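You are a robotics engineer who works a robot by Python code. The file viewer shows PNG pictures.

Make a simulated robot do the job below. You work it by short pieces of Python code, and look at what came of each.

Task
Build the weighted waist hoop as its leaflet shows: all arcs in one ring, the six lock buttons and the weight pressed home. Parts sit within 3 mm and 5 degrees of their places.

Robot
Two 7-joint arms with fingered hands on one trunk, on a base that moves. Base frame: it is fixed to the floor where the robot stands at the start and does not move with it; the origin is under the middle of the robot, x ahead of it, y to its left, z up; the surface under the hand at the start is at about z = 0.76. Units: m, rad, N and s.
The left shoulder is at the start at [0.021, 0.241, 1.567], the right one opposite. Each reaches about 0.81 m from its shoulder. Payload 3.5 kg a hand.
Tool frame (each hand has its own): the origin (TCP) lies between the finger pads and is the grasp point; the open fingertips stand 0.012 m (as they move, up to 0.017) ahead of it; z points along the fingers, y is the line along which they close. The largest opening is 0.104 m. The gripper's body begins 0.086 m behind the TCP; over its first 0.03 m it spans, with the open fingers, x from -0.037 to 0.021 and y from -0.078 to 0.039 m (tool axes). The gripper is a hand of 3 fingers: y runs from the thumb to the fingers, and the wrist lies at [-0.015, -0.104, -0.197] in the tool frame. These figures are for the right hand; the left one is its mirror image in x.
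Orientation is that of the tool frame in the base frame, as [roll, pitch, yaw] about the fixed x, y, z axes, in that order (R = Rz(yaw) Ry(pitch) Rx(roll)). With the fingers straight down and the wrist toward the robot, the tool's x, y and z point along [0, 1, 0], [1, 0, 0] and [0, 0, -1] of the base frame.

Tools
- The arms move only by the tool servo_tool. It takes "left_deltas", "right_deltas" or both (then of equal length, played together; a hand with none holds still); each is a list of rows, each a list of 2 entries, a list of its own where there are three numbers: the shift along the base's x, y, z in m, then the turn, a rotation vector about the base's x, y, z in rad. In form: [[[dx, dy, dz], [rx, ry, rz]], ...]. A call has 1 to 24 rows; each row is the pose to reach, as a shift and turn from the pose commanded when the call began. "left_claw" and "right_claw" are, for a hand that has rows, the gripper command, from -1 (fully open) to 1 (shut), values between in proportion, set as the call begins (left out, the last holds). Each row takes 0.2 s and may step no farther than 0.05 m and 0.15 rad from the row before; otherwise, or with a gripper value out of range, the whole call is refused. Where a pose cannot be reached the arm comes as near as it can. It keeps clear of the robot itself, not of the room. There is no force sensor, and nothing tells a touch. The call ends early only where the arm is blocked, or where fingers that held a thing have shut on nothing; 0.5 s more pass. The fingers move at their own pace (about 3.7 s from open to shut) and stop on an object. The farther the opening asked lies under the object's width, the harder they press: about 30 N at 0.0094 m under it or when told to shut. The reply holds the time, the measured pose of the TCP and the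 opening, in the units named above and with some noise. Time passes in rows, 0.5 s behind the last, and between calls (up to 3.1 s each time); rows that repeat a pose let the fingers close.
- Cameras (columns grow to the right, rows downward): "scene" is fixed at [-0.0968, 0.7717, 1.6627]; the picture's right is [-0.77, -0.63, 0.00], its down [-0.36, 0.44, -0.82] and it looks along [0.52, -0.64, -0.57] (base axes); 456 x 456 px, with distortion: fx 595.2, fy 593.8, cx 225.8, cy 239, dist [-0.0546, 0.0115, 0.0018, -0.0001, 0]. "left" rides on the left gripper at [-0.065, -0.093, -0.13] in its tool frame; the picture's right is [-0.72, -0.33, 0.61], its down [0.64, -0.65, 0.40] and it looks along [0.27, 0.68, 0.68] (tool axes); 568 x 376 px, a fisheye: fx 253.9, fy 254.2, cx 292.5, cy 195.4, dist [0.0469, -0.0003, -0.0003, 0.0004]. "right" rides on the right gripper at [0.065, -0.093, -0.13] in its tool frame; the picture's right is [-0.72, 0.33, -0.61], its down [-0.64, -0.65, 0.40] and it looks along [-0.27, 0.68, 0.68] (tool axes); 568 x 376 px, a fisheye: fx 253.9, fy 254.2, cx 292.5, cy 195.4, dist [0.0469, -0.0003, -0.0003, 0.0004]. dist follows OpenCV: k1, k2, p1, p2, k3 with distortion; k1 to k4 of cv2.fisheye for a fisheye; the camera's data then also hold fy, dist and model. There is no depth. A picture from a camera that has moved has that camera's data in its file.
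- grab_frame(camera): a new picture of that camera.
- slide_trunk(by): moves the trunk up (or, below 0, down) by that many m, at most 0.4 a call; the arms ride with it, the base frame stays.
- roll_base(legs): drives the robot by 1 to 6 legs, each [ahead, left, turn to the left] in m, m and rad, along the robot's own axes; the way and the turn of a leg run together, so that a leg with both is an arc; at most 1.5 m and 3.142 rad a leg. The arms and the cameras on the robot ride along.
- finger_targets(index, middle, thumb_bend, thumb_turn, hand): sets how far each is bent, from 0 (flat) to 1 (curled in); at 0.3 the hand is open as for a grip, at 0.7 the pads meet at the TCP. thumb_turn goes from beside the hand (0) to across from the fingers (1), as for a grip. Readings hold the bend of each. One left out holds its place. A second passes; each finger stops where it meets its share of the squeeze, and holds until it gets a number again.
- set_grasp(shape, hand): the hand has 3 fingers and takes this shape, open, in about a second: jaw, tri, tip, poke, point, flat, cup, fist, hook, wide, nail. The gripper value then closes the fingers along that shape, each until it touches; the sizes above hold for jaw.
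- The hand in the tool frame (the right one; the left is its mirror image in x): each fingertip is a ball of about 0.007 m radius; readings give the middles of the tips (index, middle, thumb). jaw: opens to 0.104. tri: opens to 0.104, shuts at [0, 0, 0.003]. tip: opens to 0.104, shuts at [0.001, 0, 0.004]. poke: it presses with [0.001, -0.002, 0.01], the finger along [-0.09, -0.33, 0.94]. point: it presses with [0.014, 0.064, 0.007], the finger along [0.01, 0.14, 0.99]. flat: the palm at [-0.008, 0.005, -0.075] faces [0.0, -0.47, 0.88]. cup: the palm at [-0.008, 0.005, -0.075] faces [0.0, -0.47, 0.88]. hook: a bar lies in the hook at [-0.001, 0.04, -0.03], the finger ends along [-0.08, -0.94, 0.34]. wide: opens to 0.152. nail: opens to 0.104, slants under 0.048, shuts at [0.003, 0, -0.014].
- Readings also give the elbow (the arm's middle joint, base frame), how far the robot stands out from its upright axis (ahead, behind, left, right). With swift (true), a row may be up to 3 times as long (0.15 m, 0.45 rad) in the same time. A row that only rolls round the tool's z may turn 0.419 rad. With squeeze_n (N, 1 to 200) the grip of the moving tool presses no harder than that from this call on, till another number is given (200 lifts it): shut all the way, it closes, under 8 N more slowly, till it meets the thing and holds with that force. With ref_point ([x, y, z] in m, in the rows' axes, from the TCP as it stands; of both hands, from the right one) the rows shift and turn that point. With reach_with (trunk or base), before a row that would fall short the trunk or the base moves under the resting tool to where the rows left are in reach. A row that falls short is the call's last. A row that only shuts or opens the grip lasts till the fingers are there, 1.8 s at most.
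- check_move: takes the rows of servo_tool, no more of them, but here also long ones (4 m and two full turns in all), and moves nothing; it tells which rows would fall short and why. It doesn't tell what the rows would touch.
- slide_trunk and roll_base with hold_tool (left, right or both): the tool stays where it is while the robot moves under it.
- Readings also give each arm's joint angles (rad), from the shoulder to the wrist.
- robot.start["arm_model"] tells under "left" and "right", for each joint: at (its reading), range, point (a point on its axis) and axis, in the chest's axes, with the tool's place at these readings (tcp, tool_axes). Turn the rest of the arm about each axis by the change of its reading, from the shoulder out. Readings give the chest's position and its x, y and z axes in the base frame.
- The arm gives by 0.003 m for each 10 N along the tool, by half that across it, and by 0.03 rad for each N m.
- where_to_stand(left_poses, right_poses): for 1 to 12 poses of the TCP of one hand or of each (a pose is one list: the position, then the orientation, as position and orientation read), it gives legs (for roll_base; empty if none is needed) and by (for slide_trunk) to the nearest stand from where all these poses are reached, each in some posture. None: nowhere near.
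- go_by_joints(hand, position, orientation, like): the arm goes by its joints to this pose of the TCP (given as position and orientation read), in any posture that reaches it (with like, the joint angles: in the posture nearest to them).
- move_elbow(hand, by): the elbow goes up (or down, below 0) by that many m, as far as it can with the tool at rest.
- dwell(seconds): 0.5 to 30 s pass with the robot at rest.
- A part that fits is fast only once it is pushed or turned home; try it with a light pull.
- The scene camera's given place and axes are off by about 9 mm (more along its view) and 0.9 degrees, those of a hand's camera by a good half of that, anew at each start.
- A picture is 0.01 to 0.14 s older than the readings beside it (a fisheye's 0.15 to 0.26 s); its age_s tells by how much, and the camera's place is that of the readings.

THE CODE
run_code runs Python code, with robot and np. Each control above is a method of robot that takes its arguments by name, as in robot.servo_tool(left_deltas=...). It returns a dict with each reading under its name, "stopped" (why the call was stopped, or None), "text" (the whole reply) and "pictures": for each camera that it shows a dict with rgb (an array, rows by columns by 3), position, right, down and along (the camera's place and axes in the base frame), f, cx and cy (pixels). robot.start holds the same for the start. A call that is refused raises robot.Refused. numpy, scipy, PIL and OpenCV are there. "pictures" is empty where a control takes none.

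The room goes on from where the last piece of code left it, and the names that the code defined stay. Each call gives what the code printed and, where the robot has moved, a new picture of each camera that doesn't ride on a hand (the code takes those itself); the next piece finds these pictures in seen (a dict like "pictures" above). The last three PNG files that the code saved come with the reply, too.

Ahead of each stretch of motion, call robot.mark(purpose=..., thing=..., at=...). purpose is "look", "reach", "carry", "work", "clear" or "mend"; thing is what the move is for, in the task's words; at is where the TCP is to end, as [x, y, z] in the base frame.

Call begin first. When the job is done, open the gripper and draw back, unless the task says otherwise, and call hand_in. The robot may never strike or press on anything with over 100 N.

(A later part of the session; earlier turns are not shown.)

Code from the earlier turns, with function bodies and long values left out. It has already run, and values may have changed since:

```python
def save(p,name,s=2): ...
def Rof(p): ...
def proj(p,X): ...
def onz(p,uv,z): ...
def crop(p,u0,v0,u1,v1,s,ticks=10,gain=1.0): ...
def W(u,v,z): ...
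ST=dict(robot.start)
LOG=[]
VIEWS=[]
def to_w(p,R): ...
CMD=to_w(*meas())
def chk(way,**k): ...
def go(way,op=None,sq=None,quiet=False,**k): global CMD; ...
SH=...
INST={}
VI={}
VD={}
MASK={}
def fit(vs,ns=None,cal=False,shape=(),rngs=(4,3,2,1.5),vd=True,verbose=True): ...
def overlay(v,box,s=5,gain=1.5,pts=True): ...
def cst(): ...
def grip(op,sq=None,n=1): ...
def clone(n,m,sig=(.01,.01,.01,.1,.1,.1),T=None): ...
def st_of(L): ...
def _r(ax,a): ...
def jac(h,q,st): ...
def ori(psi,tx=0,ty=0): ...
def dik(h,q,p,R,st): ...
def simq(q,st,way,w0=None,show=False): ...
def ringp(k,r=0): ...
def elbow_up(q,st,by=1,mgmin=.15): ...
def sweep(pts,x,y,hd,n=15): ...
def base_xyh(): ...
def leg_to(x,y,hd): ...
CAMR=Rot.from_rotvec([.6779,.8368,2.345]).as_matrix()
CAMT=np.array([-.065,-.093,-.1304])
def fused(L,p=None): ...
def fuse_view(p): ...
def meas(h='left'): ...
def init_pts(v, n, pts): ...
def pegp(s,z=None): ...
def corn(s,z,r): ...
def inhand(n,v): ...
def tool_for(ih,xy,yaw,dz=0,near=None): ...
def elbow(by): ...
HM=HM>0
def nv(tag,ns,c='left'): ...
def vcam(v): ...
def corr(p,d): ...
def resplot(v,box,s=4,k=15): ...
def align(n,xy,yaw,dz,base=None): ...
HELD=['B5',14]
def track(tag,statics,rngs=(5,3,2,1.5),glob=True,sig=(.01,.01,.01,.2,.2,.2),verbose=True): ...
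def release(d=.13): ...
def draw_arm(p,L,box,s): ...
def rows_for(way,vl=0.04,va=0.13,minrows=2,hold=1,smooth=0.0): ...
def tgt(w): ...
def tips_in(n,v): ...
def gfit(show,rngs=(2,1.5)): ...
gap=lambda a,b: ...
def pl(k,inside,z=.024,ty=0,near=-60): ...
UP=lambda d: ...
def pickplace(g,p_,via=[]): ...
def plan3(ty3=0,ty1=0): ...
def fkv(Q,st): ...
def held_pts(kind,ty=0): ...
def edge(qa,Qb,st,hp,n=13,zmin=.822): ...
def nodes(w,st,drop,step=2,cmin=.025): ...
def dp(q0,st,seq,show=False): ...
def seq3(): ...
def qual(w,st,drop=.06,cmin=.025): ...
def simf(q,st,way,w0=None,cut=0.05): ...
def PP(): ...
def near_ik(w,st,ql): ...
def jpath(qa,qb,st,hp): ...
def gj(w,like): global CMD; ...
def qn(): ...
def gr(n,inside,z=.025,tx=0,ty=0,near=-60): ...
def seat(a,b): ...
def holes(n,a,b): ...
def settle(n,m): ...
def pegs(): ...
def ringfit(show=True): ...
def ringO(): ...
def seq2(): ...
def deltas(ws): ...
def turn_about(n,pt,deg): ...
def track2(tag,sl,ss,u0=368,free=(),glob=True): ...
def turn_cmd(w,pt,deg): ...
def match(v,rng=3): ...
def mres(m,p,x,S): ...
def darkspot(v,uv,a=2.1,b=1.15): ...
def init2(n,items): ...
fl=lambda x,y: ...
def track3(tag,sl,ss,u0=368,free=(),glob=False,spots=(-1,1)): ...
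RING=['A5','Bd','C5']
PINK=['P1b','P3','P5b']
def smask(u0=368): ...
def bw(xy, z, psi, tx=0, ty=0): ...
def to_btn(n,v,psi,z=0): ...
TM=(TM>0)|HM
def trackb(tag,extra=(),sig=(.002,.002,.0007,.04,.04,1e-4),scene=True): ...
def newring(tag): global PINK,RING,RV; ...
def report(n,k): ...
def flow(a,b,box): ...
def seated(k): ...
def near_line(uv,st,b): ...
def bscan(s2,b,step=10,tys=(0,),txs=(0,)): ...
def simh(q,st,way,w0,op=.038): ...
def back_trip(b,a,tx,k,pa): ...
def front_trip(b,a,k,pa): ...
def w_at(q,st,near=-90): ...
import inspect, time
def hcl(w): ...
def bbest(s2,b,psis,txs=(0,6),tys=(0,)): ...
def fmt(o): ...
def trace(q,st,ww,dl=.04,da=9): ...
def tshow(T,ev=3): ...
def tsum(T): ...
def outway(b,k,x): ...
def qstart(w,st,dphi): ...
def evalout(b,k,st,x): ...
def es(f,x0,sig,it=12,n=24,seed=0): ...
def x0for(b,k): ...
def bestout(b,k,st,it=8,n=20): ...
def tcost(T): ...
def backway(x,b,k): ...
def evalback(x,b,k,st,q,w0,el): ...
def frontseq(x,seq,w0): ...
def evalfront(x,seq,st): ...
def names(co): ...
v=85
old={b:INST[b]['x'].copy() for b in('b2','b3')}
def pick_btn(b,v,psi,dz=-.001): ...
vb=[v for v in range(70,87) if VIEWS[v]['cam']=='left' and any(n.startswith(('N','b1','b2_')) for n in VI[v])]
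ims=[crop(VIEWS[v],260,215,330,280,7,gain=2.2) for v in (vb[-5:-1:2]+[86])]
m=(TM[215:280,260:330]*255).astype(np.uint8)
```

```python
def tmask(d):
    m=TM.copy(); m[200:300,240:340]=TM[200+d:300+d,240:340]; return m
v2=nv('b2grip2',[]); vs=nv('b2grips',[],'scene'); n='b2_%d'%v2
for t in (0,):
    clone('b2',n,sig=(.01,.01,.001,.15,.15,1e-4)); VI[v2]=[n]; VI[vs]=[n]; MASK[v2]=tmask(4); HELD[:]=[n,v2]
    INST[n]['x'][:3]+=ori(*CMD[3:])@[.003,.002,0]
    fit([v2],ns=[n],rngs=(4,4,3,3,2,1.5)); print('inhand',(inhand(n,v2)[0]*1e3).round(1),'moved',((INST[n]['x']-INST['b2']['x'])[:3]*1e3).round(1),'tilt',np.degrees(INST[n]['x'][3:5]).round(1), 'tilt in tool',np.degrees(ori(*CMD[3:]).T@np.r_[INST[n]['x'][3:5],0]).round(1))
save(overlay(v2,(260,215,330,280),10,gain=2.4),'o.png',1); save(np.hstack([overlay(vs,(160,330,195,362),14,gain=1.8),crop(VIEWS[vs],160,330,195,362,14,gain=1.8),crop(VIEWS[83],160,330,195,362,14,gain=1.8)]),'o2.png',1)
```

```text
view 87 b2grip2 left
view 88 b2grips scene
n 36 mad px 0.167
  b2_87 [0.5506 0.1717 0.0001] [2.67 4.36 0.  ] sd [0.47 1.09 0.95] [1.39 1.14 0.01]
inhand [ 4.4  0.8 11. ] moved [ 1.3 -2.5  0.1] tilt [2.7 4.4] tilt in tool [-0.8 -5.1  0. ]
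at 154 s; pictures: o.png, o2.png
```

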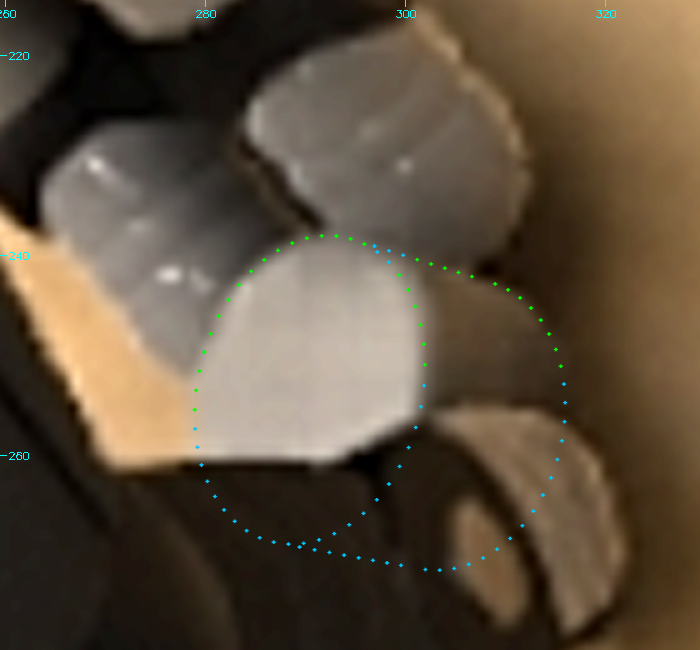

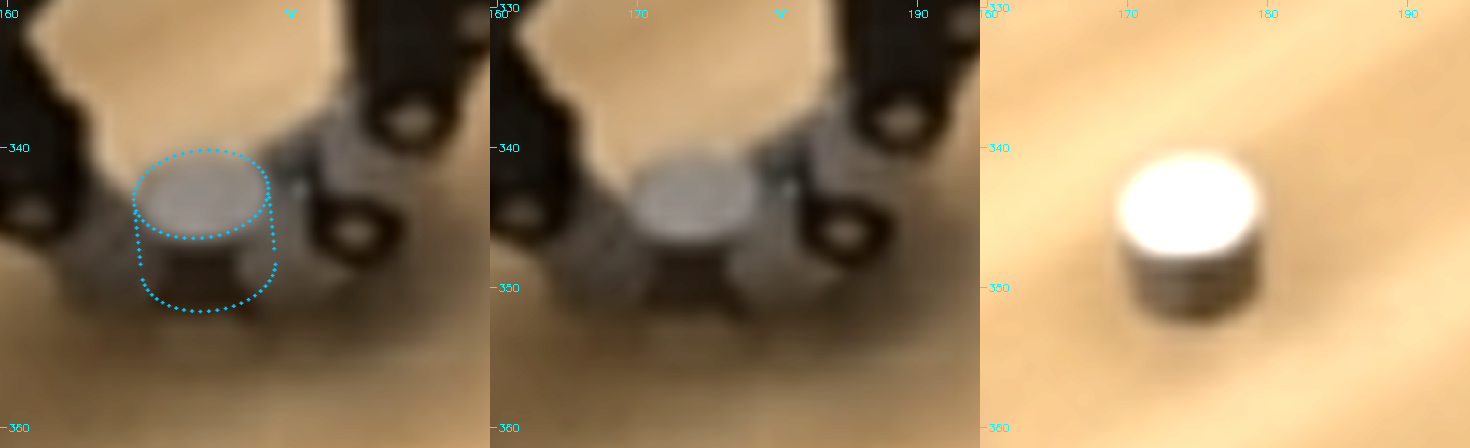

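```python
VI[vs]=[n,'b3']; VI[v2]=[n,'b3']; m=np.zeros((456,456),bool); m[345:356,160:171]=True; m[345:356,176:190]=True; MASK[vs]=m
VI[83]=VI[83]+['b2','b3']
fit([83,85,v2,vs],ns=[n,'b2','b3'],rngs=(2,1.5,1.5),verbose=False)
def btilt(n,v=None):
    return np.degrees(ori(*CMD[3:]).T@np.r_[INST[n]['x'][3:5],0])[:2]
print('inhand',(inhand(n,v2)[0]*1e3).round(1),INST[n]['x'].round(4),btilt(n).round(1),[(VD[k]*1e3).round(1) for k in (83,85,v2,vs)])
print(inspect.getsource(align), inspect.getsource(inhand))
```

```text
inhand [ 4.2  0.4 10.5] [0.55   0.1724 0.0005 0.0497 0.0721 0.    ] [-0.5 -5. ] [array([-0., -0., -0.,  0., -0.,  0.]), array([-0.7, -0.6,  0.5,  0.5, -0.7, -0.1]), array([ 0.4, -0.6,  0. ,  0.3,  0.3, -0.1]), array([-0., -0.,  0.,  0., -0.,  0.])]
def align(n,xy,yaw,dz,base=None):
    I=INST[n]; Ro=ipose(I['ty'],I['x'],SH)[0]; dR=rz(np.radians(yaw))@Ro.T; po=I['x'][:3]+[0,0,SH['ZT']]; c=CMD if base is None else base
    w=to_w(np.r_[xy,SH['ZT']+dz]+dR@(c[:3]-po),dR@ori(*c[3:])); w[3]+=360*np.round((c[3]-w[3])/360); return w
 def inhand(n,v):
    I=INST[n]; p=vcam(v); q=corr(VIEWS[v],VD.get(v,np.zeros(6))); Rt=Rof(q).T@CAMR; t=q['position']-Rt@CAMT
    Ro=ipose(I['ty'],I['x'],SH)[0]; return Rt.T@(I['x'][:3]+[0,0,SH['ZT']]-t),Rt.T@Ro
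at 154 s; pictures: none, as the robot has not moved
```

```python
def balign(n,xy,psi,z): return align(n,xy,np.degrees(INST[n]['x'][5])+psi-CMD[3],z)
n=HELD[0]; Pg=pegs(); wt_=balign(n,Pg[0],-82,.062); print(wt_)
way=[CMD+UP(.03),(*W(.56,-.12,.85),-108,0,3),wt_+UP(.018)+np.r_[.005,.05,0,0,0,0],wt_]
T=trace(qn(),cst(),[CMD]+way); print(tsum(T)); chk(way,smooth=.7); assert T['ch'].min()>.03 and T['mg'].min()>.15
robot.mark(purpose='carry',thing='lock button',at=[float(a) for a in balign(n,Pg[0],-82,.04)[:3]])
go(way,smooth=.7,hold=2)
newring('h'); n,v,vs=trackb('b2over',sig=(.002,.002,.0007,.06,.06,1e-4)); MASK[v]=tmask(4)
fit([v],ns=[n],rngs=(5,4,3,2,1.5)); report(n,0); print(btilt(n)); save(overlay(v,(150,60,568,376),2.5),'o.png',1); save(overlay(v,(260,215,360,300),8,gain=2.2),'o2.png',1)
```

```text
[  0.4444  -0.5232   0.8348 -82.0207   0.4751   4.9985]
cost 4.9 arm 75 hand 66 mg 0.23 dq 0.25 q5 0.55
22 every row is in reach
left fingertips at the last pose, as now bent (base frame): [[0.439, -0.537, 0.831], [0.456, -0.538, 0.831], [0.441, -0.51, 0.833]]
stopped None t 158.4 pos [0.4427, -0.5246, 0.8344] rpy [-3.136, -0.087, 0.134] w 0.0109
 q [0.995, 0.456, -1.456, 1.323, 0.396, -0.988, 1.138] E [0.5854, -0.2131, 1.1283] chest [0.2017, -0.0265, 1.2968] hd -80.1
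 err mm [-0.6 -1.  -0.8] deg [-0.18 -0.01 -0.25] rows 23
view 89 b2over left
view 90 b2overs scene
n 308 mad px 0.140
  b2_89 [ 0.448  -0.5222  0.0623] [-3.    4.37 47.58] sd [0.51 0.59 0.64] [1.86 0.92 0.01]
 button-peg [-1.1  1.3] bottom z 62.3 tilt [-3.   4.4] inhand [ 4.4 -1.1 10.3] VD [ 0.6 -0.  -0.4 -0.3  0.7 -0.3]
[-2.3584 -4.7429]
at 158 s; pictures: scene, o.png, o2.png
```

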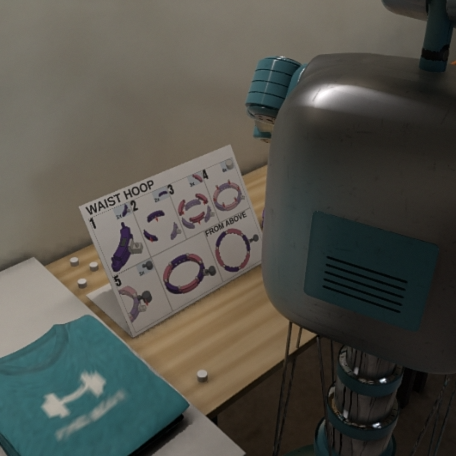

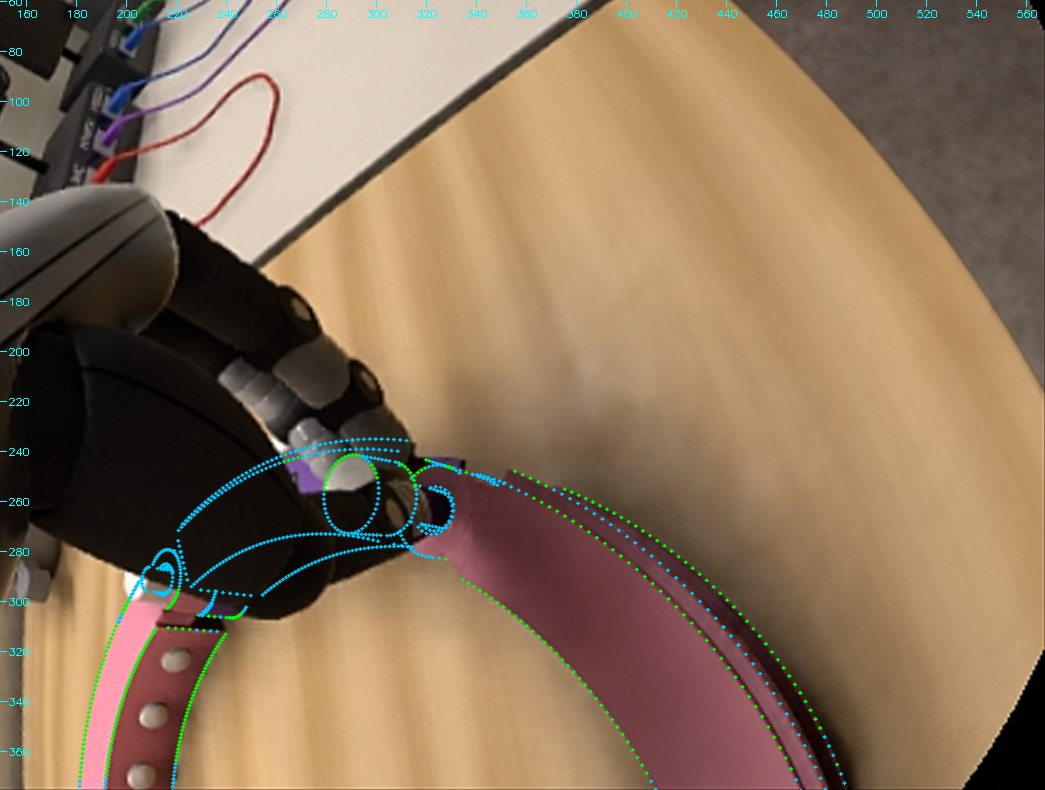

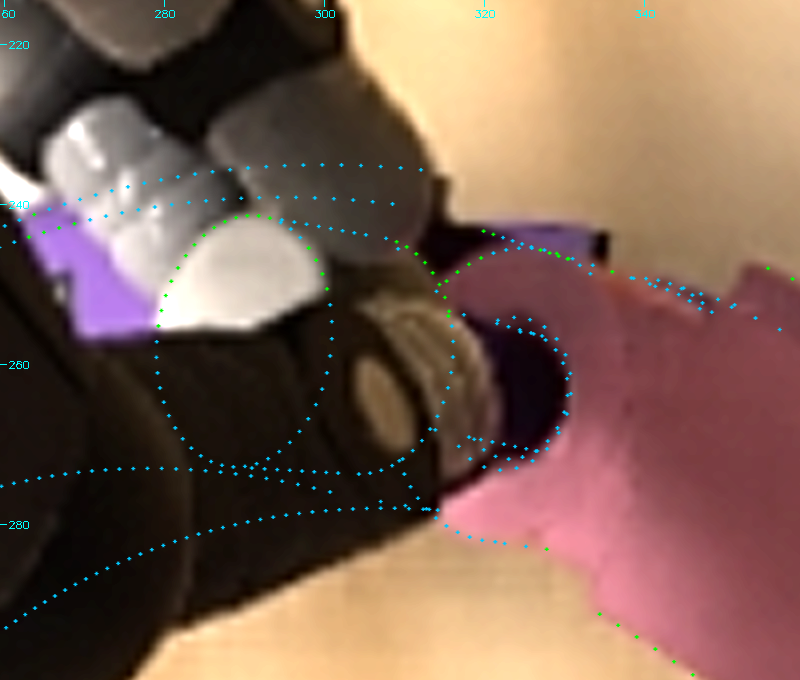

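```python
print([(l['t'],l['left_fingertips'],l['left_width'],l['left_bend']) for l in LOG[-3:]])
v3=nv('b2over2',[]); 
save(np.hstack([crop(VIEWS[k],260,215,335,285,7,gain=g) for k,g in ((87,2.2),(89,1.8),(v3,3.5))]),'c.png',1)
print(SH)
```

```text
[(151.6, [[-0.0065, 0.0253, 0.0035], [0.0113, 0.0257, 0.0041], [-0.0005, -0.0274, 0.0034]], 0.0392, [0.56, 0.55, 0.54, 1.0]), (153.5, [[-0.005, 0.0122, 0.0018], [0.0107, 0.0148, 0.004], [-0.0001, -0.0138, 0.0015]], 0.0164, [0.67, 0.65, 0.63, 1.0]), (158.4, [[-0.0063, 0.0064, 0.0034], [0.0115, 0.0147, 0.0048], [-0.0008, -0.0118, 0.002]], 0.0109, [0.71, 0.63, 0.65, 1.0])]
view 91 b2over2 left
{'R': 0.15, 'wi': np.float64(0.014697228098491128), 'wo': np.float64(0.014629551858791131), 'a': np.float64(0.06144040085052731), 'H': np.float64(0.03931504838315318), 'wl': np.float64(0.01887905556133682), 'zl': np.float64(0.0361317296869758), 'zl0': np.float64(0.0028846722670164966), 'rg': np.float64(0.013813936381054204), 'hl': np.float64(0.01974995652899241), 'rp': np.float64(0.005353302780472506), 'zp': np.float64(0.04938617542013434), 'rh': np.float64(0.006003343198718992), 'rb': np.float64(0.010029656144867203), 'hb': np.float64(0.014176022443965135), 'ZT': np.float64(0.7615573922909151), 'ar': 0.196, 'az': 0.029, 'arp': 0.005, 'wr': 0.022, 'wh': 0.044, 'wr2': 0.011, 'wh2': 0.056, 'wd': 0.052, 'wsr': 0.009, 'wz0': 0.02, 'wz1': 0.035, 'hl2': np.float64(0.01984103724194938), 'hc': np.float64(0.001181943993084126)}
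at 158 s; pictures: c.png
```

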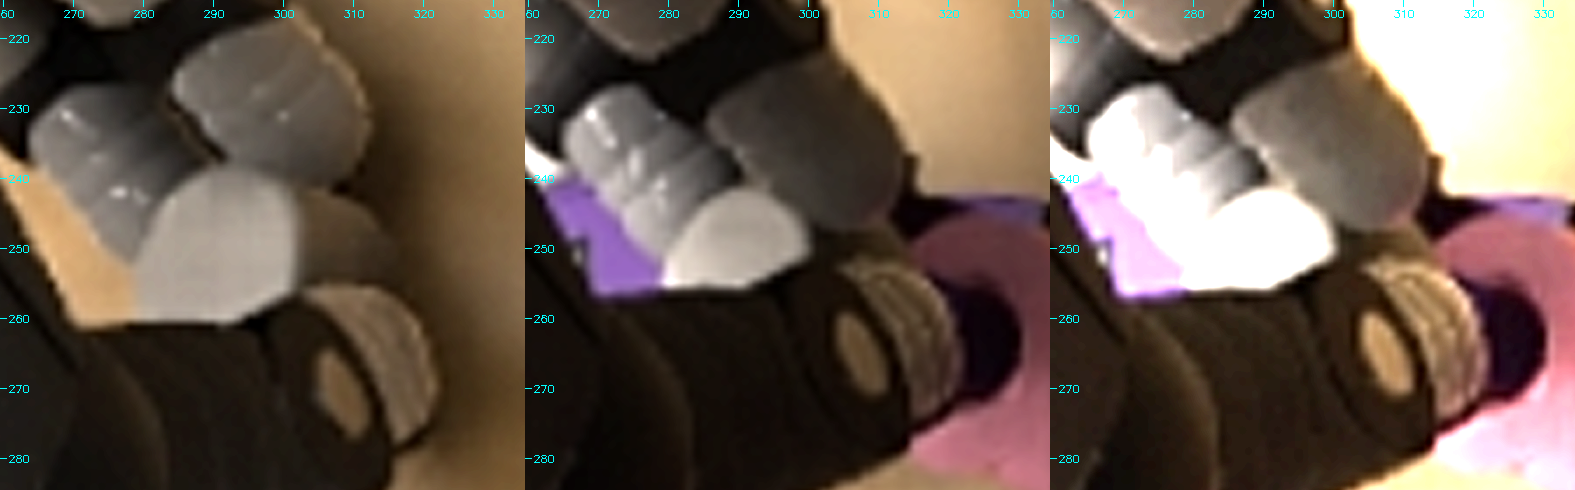

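```python
VI[v3]=RING+PINK; fit([v3],ns=[],rngs=(3,2,1.5,1.5)); print((VD[v3]*1e3).round(1))
def toolpose(v):
    q=corr(VIEWS[v],VD.get(v,np.zeros(6))); Rt=Rof(q).T@CAMR; return q['position']-Rt@CAMT,Rt
t_,R_=toolpose(v3); print(t_,to_w(t_,R_),CMD)
print('peg top in hand',(R_.T@(np.r_[pegs()[0],SH['ZT']+SH['zp']]-t_)*1e3).round(1))
n=HELD[0]; m=tmask(8); m[200:248,297:312]=True; VI[89]=[n]; MASK[89]=m; INST[n]['sig']=np.array([.003,.003,.0007,.15,.15,1e-4]); vd=VD[89].copy()
fit([89],ns=[n],rngs=(3,2,1.5),vd=False); a,Rb=inhand(n,89); print((a*1e3).round(1),Rb[:,2].round(3),btilt(n))
save(overlay(v3,(150,200,520,376),3.5),'o.png',1); save(overlay(89,(270,230,340,280),12,gain=2.5),'o2.png',1)
```

```text
n 291 mad px 0.139
[ 0.6 -0.  -0.4 -0.3  0.7 -0.3]
[ 0.4429 -0.5241  0.8338] [  0.4429  -0.5241   0.8338 -82.2619   0.3163   4.9787] [  0.4444  -0.5232   0.8348 -82.0207   0.4751   4.9985]
peg top in hand [ 4.2  0.4 23.3]
n 17 mad px 0.147
  b2_89 [ 0.4479 -0.5222  0.0623] [-3.39  4.73 47.58] sd [0.54 0.65 0.68] [2.39 1.44 0.01]
[ 4.3 -1.1 10.3] [ 0.176 -0.053 -0.983] [-2.6907 -5.1559]
at 158 s; pictures: o.png, o2.png
```

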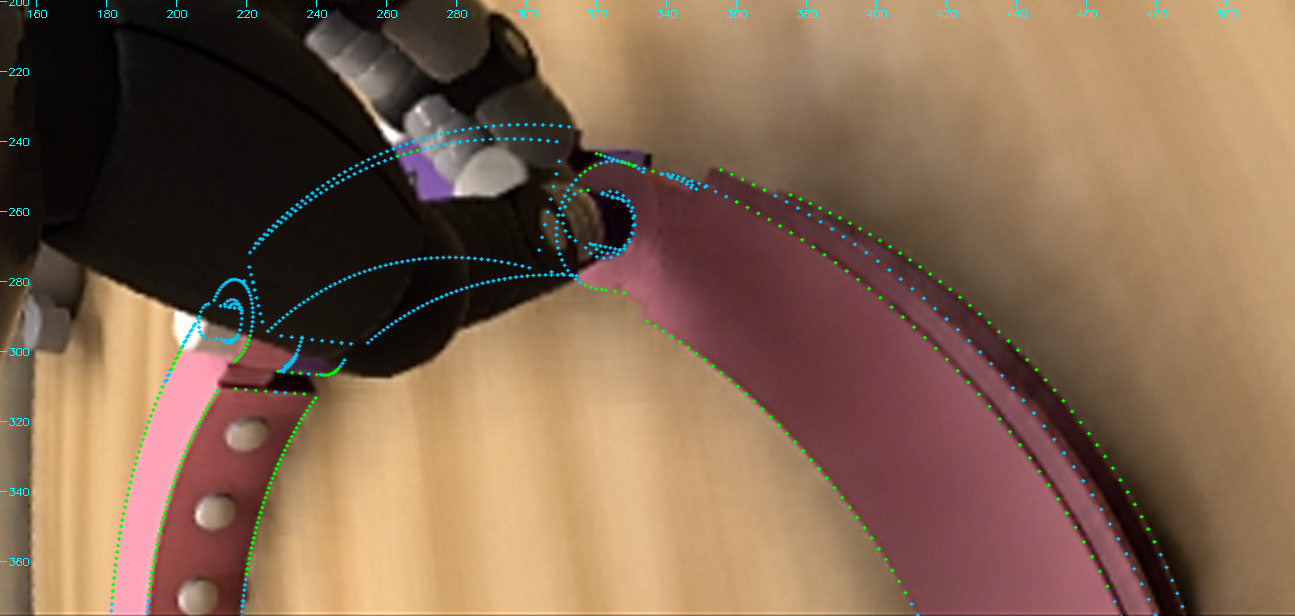

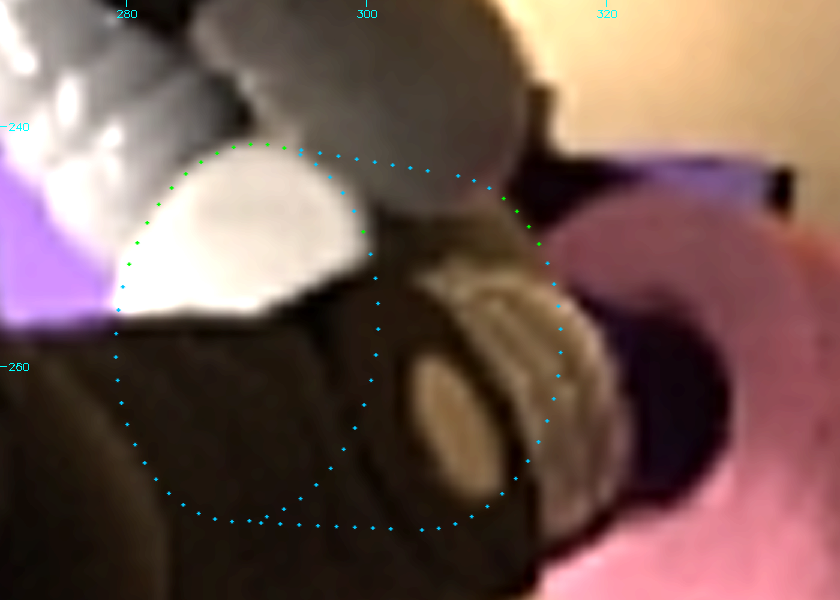

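```python
OFF=CMD[:3]-t_; HB=np.array([.0053,.0002,.0123])
def bpose(xy,z,ang): return np.r_[np.r_[xy,SH['ZT']+z]-ori(*ang)@HB+OFF,ang]
ang=[-82,2,8]; k=0; print(OFF,bpose(pegs()[k],.054,ang)-CMD)
go([bpose(pegs()[k],.054,ang),bpose(pegs()[k],.042,ang)],vl=.004,va=.03,hold=1); print(ST['left_fingertips'])
def look(tag,k,ext=()):
    v=nv(tag,RING+PINK+list(ext)); fit([v],ns=[],rngs=(3,2,1.5,1.5),verbose=False); t,R=toolpose(v)
    print(' VD',(VD[v]*1e3).round(1),'act-cmd',((to_w(t,R)-CMD+[0,0,0,180,0,0])%[1e9,1e9,1e9,360,1e9,1e9]*0).sum(),((t-CMD[:3])*1e3).round(1),'lug top in hand',(R.T@(np.r_[pegs()[k],SH['ZT']+.04]-t)*1e3).round(1)); return v
v=look('b2on',0); save(np.hstack([overlay(v,(260,215,345,290),7,gain=2),crop(VIEWS[v],260,215,345,290,7,gain=2.5)]),'o.png',1)
```

```text
[0.0015 0.0008 0.001 ] [-0.0007 -0.0006 -0.0068  0.0207  1.5249  3.0015]
stopped None t 160.5 pos [0.4419, -0.5252, 0.816] rpy [-3.103, -0.142, 0.14] w 0.0102
 q [0.99, 0.389, -1.471, 1.222, 0.398, -1.002, 1.108] E [0.5675, -0.221, 1.1218] chest [0.2017, -0.0264, 1.2968] hd -80.1
 err mm [-0.9 -0.7  0.4] deg [ 0.13 -0.05 -0.04] rows 8
[[-0.0056, 0.0058, 0.0017], [0.0116, 0.0142, 0.0031], [-0.0004, -0.0134, 0.0009]]
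view 92 b2on left
 VD [ 0.6 -0.1  0.3 -0.3  0.7 -0.2] act-cmd 0.0 [-1.4 -0.8 -0.3] lug top in hand [ 4.9  0.4 15. ]
at 161 s; pictures: scene, o.png
```

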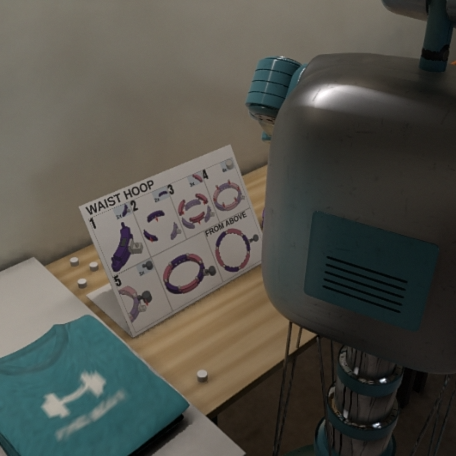

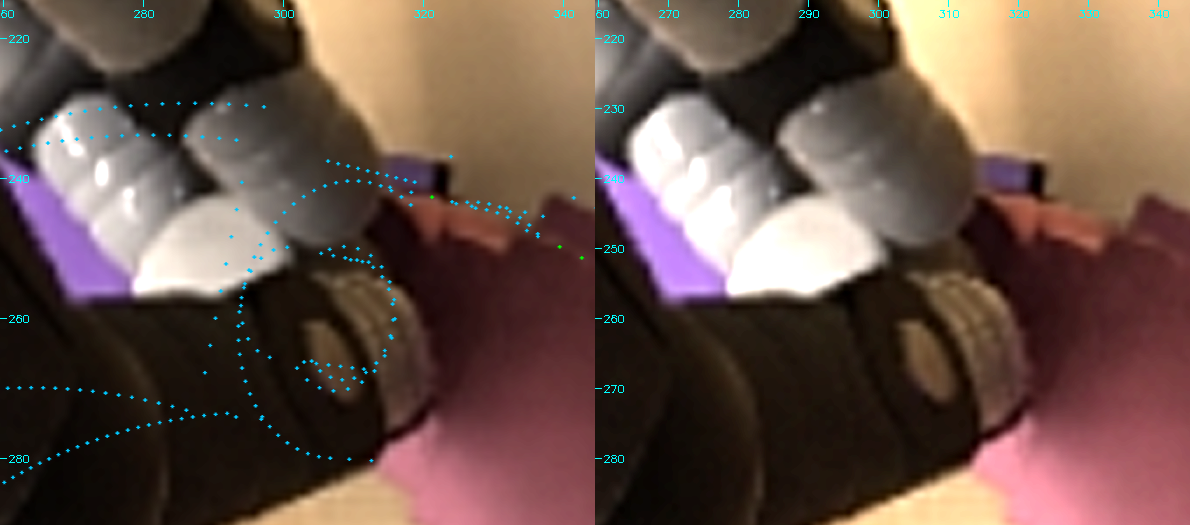

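```python
def look(tag,k,ext=()):
    v=nv(tag,RING+PINK+list(ext)); fit([v],ns=[],rngs=(3,2,1.5,1.5),verbose=False); t,R=toolpose(v)
    print(' VD',(VD[v]*1e3).round(1),'act-cmd',((t-CMD[:3])*1e3).round(1),'lug top in hand',(R.T@(np.r_[pegs()[k],SH['ZT']+.04]-t)*1e3).round(1),ST['left_fingertips']); return v
robot.mark(purpose='work',thing='lock button',at=[float(a) for a in bpose(pegs()[0],.04,ang)[:3]])
go([bpose(pegs()[0],.035,ang)],vl=.003,hold=1,quiet=True)
vp=look('b2press',0); save(np.hstack([crop(VIEWS[k_],260,215,345,290,7,gain=2.5) for k_ in (92,vp)]),'o.png',1)
```

```text
err mm [-2.4 -0.7  4.4] deg [-0.02 -0.06  0.02] rows 6
view 93 b2press left
 VD [-0.2  0.2  0.2 -0.4  0.3  0.1] act-cmd [-1.9 -1.   4.2] lug top in hand [ 5.7  0.1 12.5] [[-0.0056, 0.0049, 0.0021], [0.0101, 0.0141, 0.004], [0.0004, -0.0134, 0.0027]]
at 162 s; pictures: scene, o.png
```

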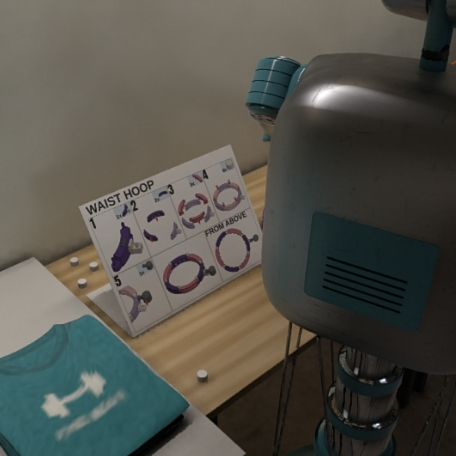

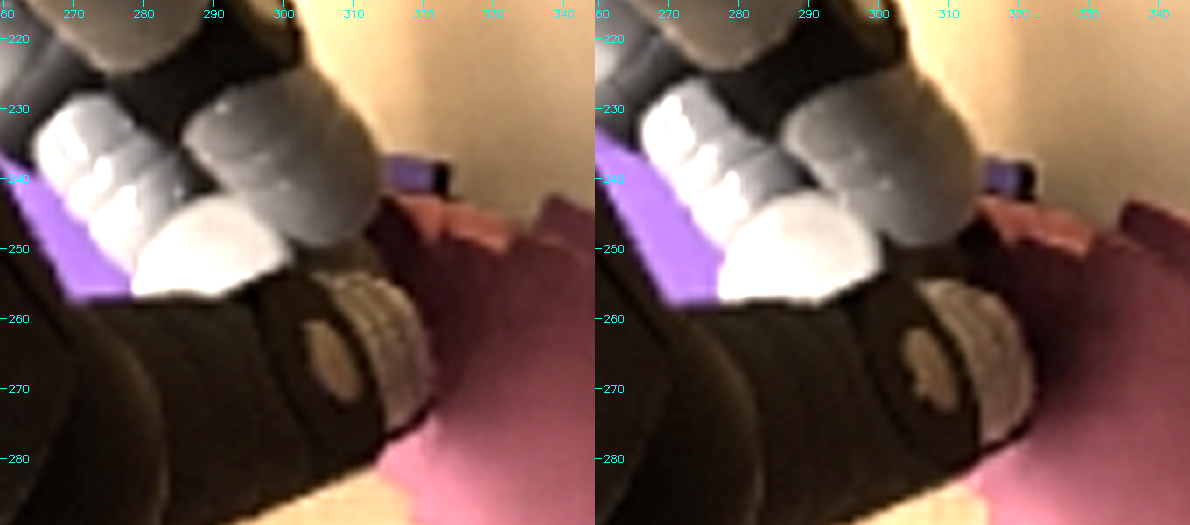

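```python
def seatfit(k,v,mask=None):
    nm=seated(k); keep=VI[v]; mk=MASK.get(v); VI[v]=[nm]
    if mask is not None: MASK[v]=mask
    fit([v],ns=[nm],rngs=(3,2,1.5),vd=False); im=overlay(v,(260,215,345,290),8,gain=2); VI[v]=keep; MASK[v]=mk; return im
m=tmask(7); m[200:252,295:314]=True
save(np.hstack([seatfit(0,92,m),seatfit(0,vp,m)]),'o.png',1)
```

```text
n 12 mad px 0.139
  D0.94 [ 0.4498 -0.5229  0.0427] [0. 0. 0.] sd [0.48 0.4  0.6 ] [0.01 0.01 0.01]
n 13 mad px 0.239
  D0.94 [ 0.4495 -0.5231  0.0415] [0. 0. 0.] sd [0.47 0.38 0.57] [0.01 0.01 0.01]
at 162 s; pictures: o.png
```

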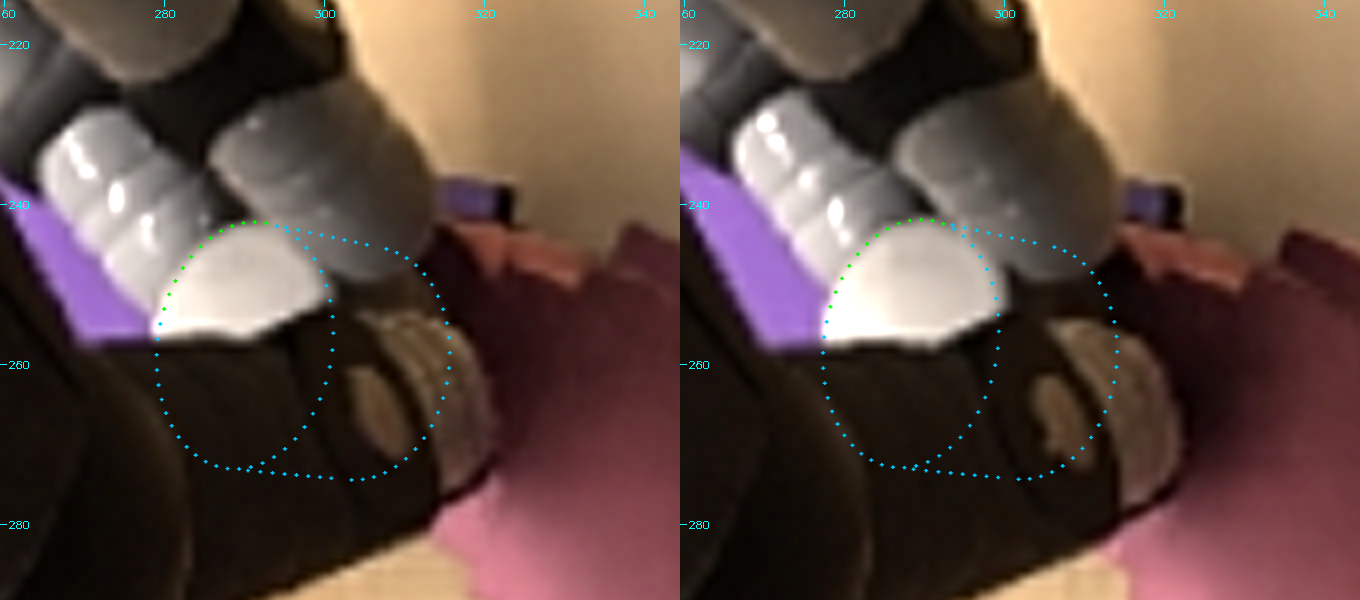

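```python
go([bpose(pegs()[0],.0445,ang)],vl=.004,hold=1,quiet=True)
vq=look('b2pull',0); save(np.hstack([crop(VIEWS[k_],260,215,360,300,6,gain=2.5) for k_ in (vp,vq)]),'o.png',1)
print('lug',flow(vp,vq,(318,232,348,256)),'btn',flow(vp,vq,(276,238,298,252)))
```

```text
err mm [-0.8 -0.7 -0.7] deg [ 0.08 -0.08 -0.03] rows 6
view 94 b2pull left
 VD [ 0.4 -0.2  0.1 -0.4  0.5  0. ] act-cmd [-1.4 -0.7 -1.4] lug top in hand [ 4.6  0.5 16.3] [[-0.0059, 0.0049, 0.002], [0.0132, 0.0141, 0.0042], [-0.0014, -0.0122, 0.0023]]
lug [ 2.6 -0. ] btn [0.1 0.5]
at 163 s; pictures: scene, o.png
```

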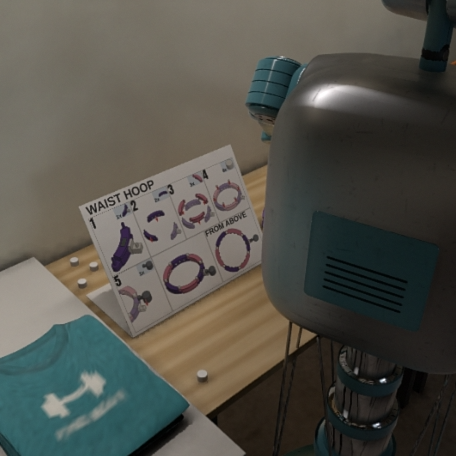

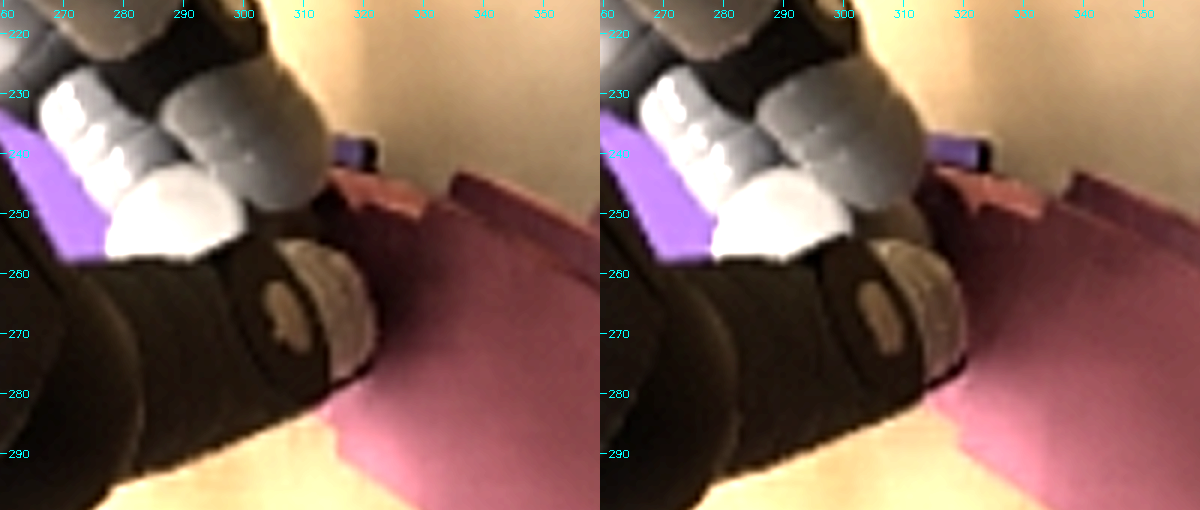

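```python
save(np.hstack([seatfit(0,vp,m),seatfit(0,vq,m)]),'o.png',1)
for box in [(330,238,350,256),(310,230,328,246),(310,275,335,300),(420,290,470,350)]:
    c=np.array([(box[0]+box[2])/2,(box[1]+box[3])/2]); X=onz(vcam(vp),*c,SH['ZT']+.038) if len(inspect.signature(onz).parameters)==4 else onz(vcam(vp),c,SH['ZT']+.038)
    sv={k_:VD[k_].copy() for k_ in (vp,vq)}; VD[vq]=VD[vp].copy(); pr=proj(vcam(vq),np.array(X).reshape(1,3))[0]-c; VD.update(sv)
    print(box,flow(vp,vq,box),'static by readings',pr.round(1))
print([(k_,VIEWS[k_].get('tag')) for k_ in range(70,83)])
save(np.hstack([crop(VIEWS[k_],270,225,350,290,6,gain=2.2) for k_ in (75,77,79)]),'o2.png',1)
```

```text
n 13 mad px 0.239
  D0.95 [ 0.4495 -0.5231  0.0415] [0. 0. 0.] sd [0.47 0.38 0.57] [0.01 0.01 0.01]
n 14 mad px 0.977
  D0.95 [ 0.4483 -0.5241  0.0388] [0. 0. 0.] sd [0.48 0.44 0.7 ] [0.01 0.01 0.01]
(330, 238, 350, 256) [3.1 0.1] static by readings [ 4.9 -0.7]
(310, 230, 328, 246) [2.4 0.1] static by readings [ 4.9 -0.5]
(310, 275, 335, 300) [-1.2  0.1] static by readings [ 5.2 -1.3]
(420, 290, 470, 350) [ 1.5 -3. ] static by readings [ 3.6 -3.2]
[(70, 'gripb1'), (71, 'hoverN1'), (72, 'hoverN1s'), (73, 'inN1'), (74, 'inN1s'), (75, 'pressN1'), (76, 'pressN1s'), (77, 'pullN1'), (78, 'pullN1s'), (79, 'pullN1b'), (80, 'pullN1bs'), (81, 'upN1'), (82, 'upN1s')]
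at 163 s; pictures: o.png, o2.png
```

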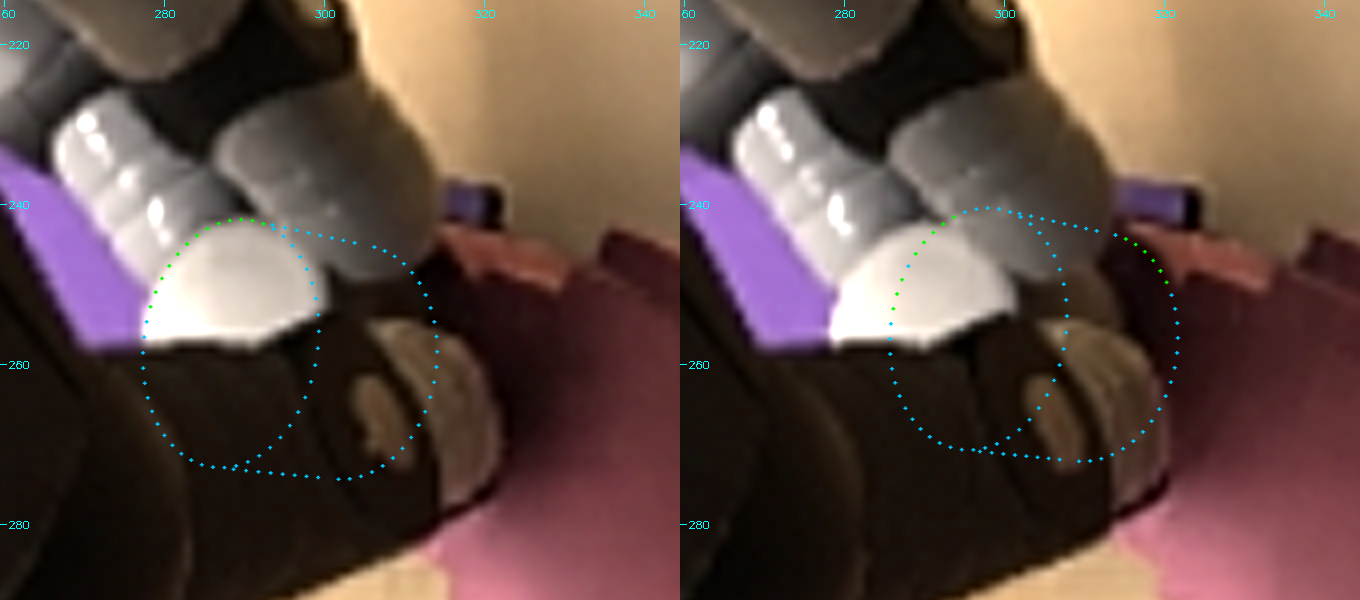

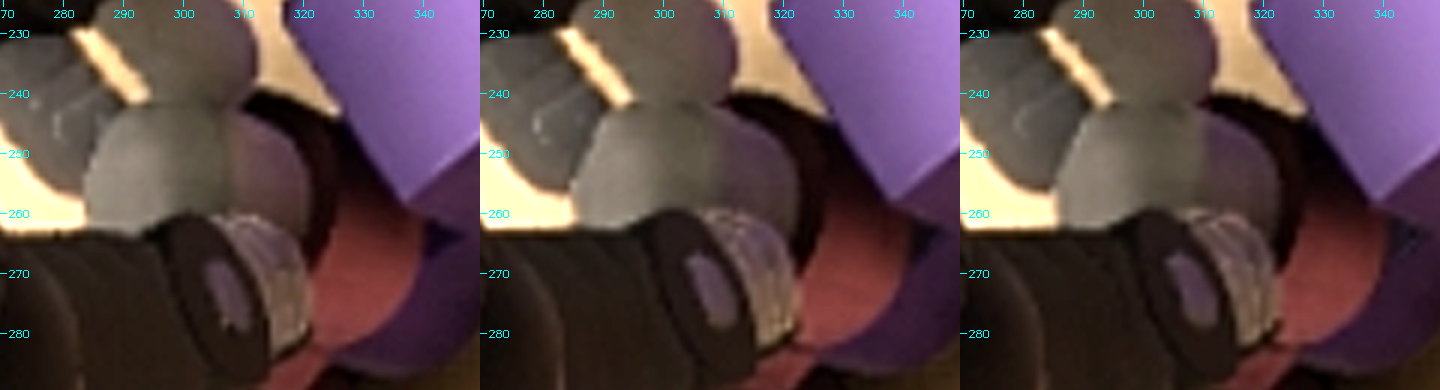

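```python
go([bpose(pegs()[0],.0475,ang)],vl=.004,hold=1,quiet=True)
vq2=nv('b2pull2',RING+PINK); save(np.hstack([crop(VIEWS[k_],260,215,360,300,6,gain=2.5) for k_ in (vq,vq2)]),'o.png',1)
for box in [(330,238,350,256),(314,230,328,246),(420,290,470,350),(276,238,298,252),(380,100,460,180)]: print(box,flow(vq,vq2,box))
```

```text
err mm [-1.2 -0.6 -0.8] deg [ 0.12 -0.11  0.04] rows 3
view 95 b2pull2 left
(330, 238, 350, 256) [2.6 1.7]
(314, 230, 328, 246) [2.3 1.4]
(420, 290, 470, 350) [ 0.2 -0.1]
(276, 238, 298, 252) [-0.1 -1.2]
(380, 100, 460, 180) [1.5 2.6]
at 164 s; pictures: scene, o.png
```

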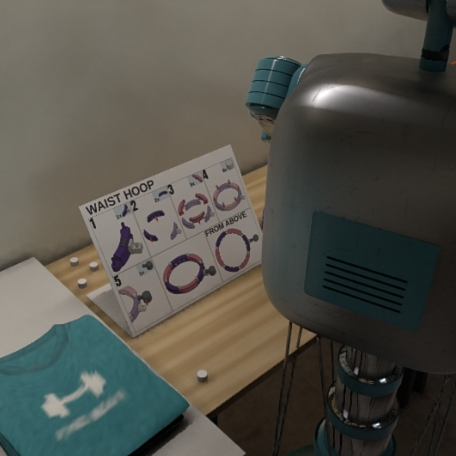

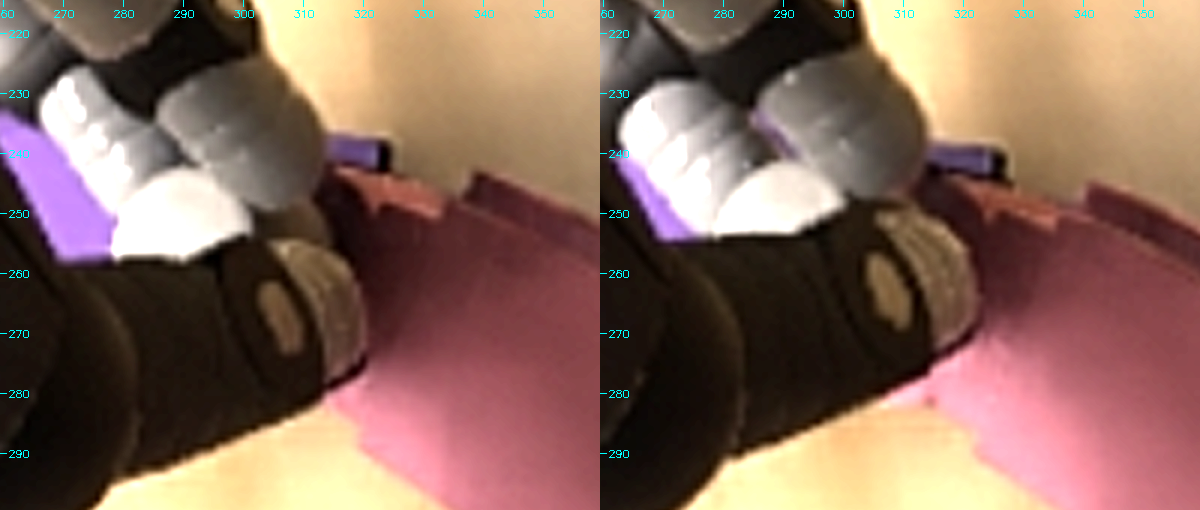

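```python
print(ST['left_fingertips'],ST['left_width'],ST['left_bend'])
v=look('b2now',0); print(CMD)
save(np.hstack([crop(VIEWS[k_],260,215,335,285,8,gain=g) for k_,g in ((vq,1.6),(vq2,1.6))]),'o.png',1); save(np.hstack([crop(VIEWS[v],260,215,335,285,8,gain=4),overlay(v,(260,215,335,285),8,gain=1.6)]),'o2.png',1)
```

```text
[[-0.0071, 0.0059, 0.0024], [0.0128, 0.0153, 0.0042], [-0.0019, -0.0112, 0.0019]] 0.01 [0.71, 0.64, 0.66, 1.0]
view 96 b2now left
 VD [ 0.8 -0.6 -0.2 -0.5 -0.3  0.3] act-cmd [-1.9 -1.1 -0.9] lug top in hand [ 4.6  0.3 19.9] [[-0.0071, 0.0059, 0.0024], [0.0128, 0.0153, 0.0042], [-0.0019, -0.0112, 0.0019]]
[  0.4437  -0.5239   0.8215 -82.       2.       8.    ]
at 164 s; pictures: o.png, o2.png
```

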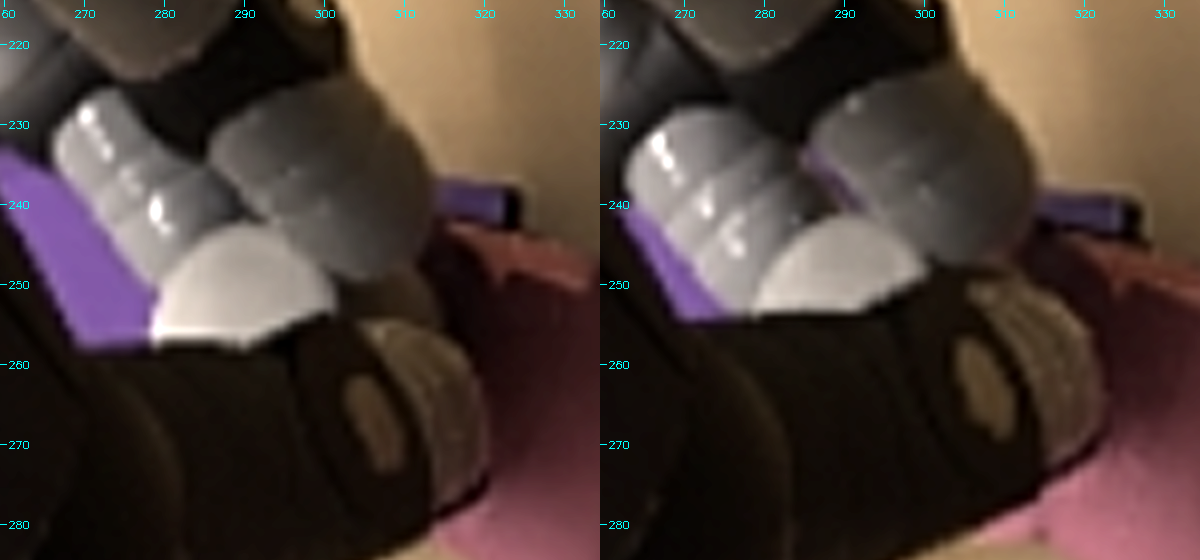

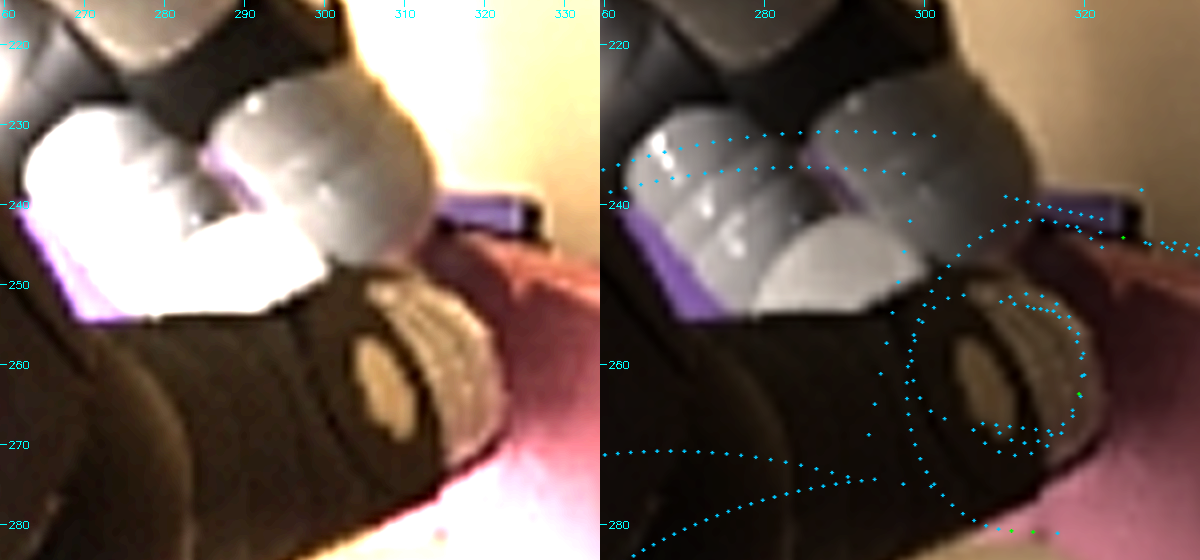

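```python
robot.mark(purpose='mend',thing='lock button',at=[float(a) for a in bw(pegs()[0],.04,-82)[:3]])
go([bpose(pegs()[0],.042,ang)],vl=.003,hold=0,quiet=True); grip(.036)
v=look('b2rel',0); save(np.hstack([seatfit(0,v,HM),crop(VIEWS[v],260,215,345,290,8,gain=2)]),'o.png',1)
```

```text
err mm [-1.   0.4 -0.1] deg [ 0.07 -0.1  -0.03] rows 4
stopped None t 166.9 pos [0.4415, -0.5247, 0.8161] rpy [-3.107, -0.141, 0.14] w 0.0362
 q [0.997, 0.389, -1.491, 1.215, 0.401, -0.993, 1.121] E [0.5645, -0.2218, 1.1252] chest [0.2005, -0.0254, 1.2984] hd -80.1
 tips [[-0.0058, 0.0246, 0.004], [0.0113, 0.0256, 0.0052], [0.0011, -0.0258, 0.0031]] [0.56, 0.56, 0.57, 1.0]
view 97 b2rel left
 VD [ 0.8 -0.3 -0.2 -0.4  0.1 -0.2] act-cmd [-1.8  0.1 -0.4] lug top in hand [ 5.1  1.3 14.9] [[-0.0058, 0.0246, 0.004], [0.0113, 0.0256, 0.0052], [0.0011, -0.0258, 0.0031]]
n 68 mad px 0.747
  D0.98 [ 0.4496 -0.5231  0.0417] [0. 0. 0.] sd [0.43 0.29 0.53] [0.01 0.01 0.01]
at 167 s; pictures: scene, o.png
```

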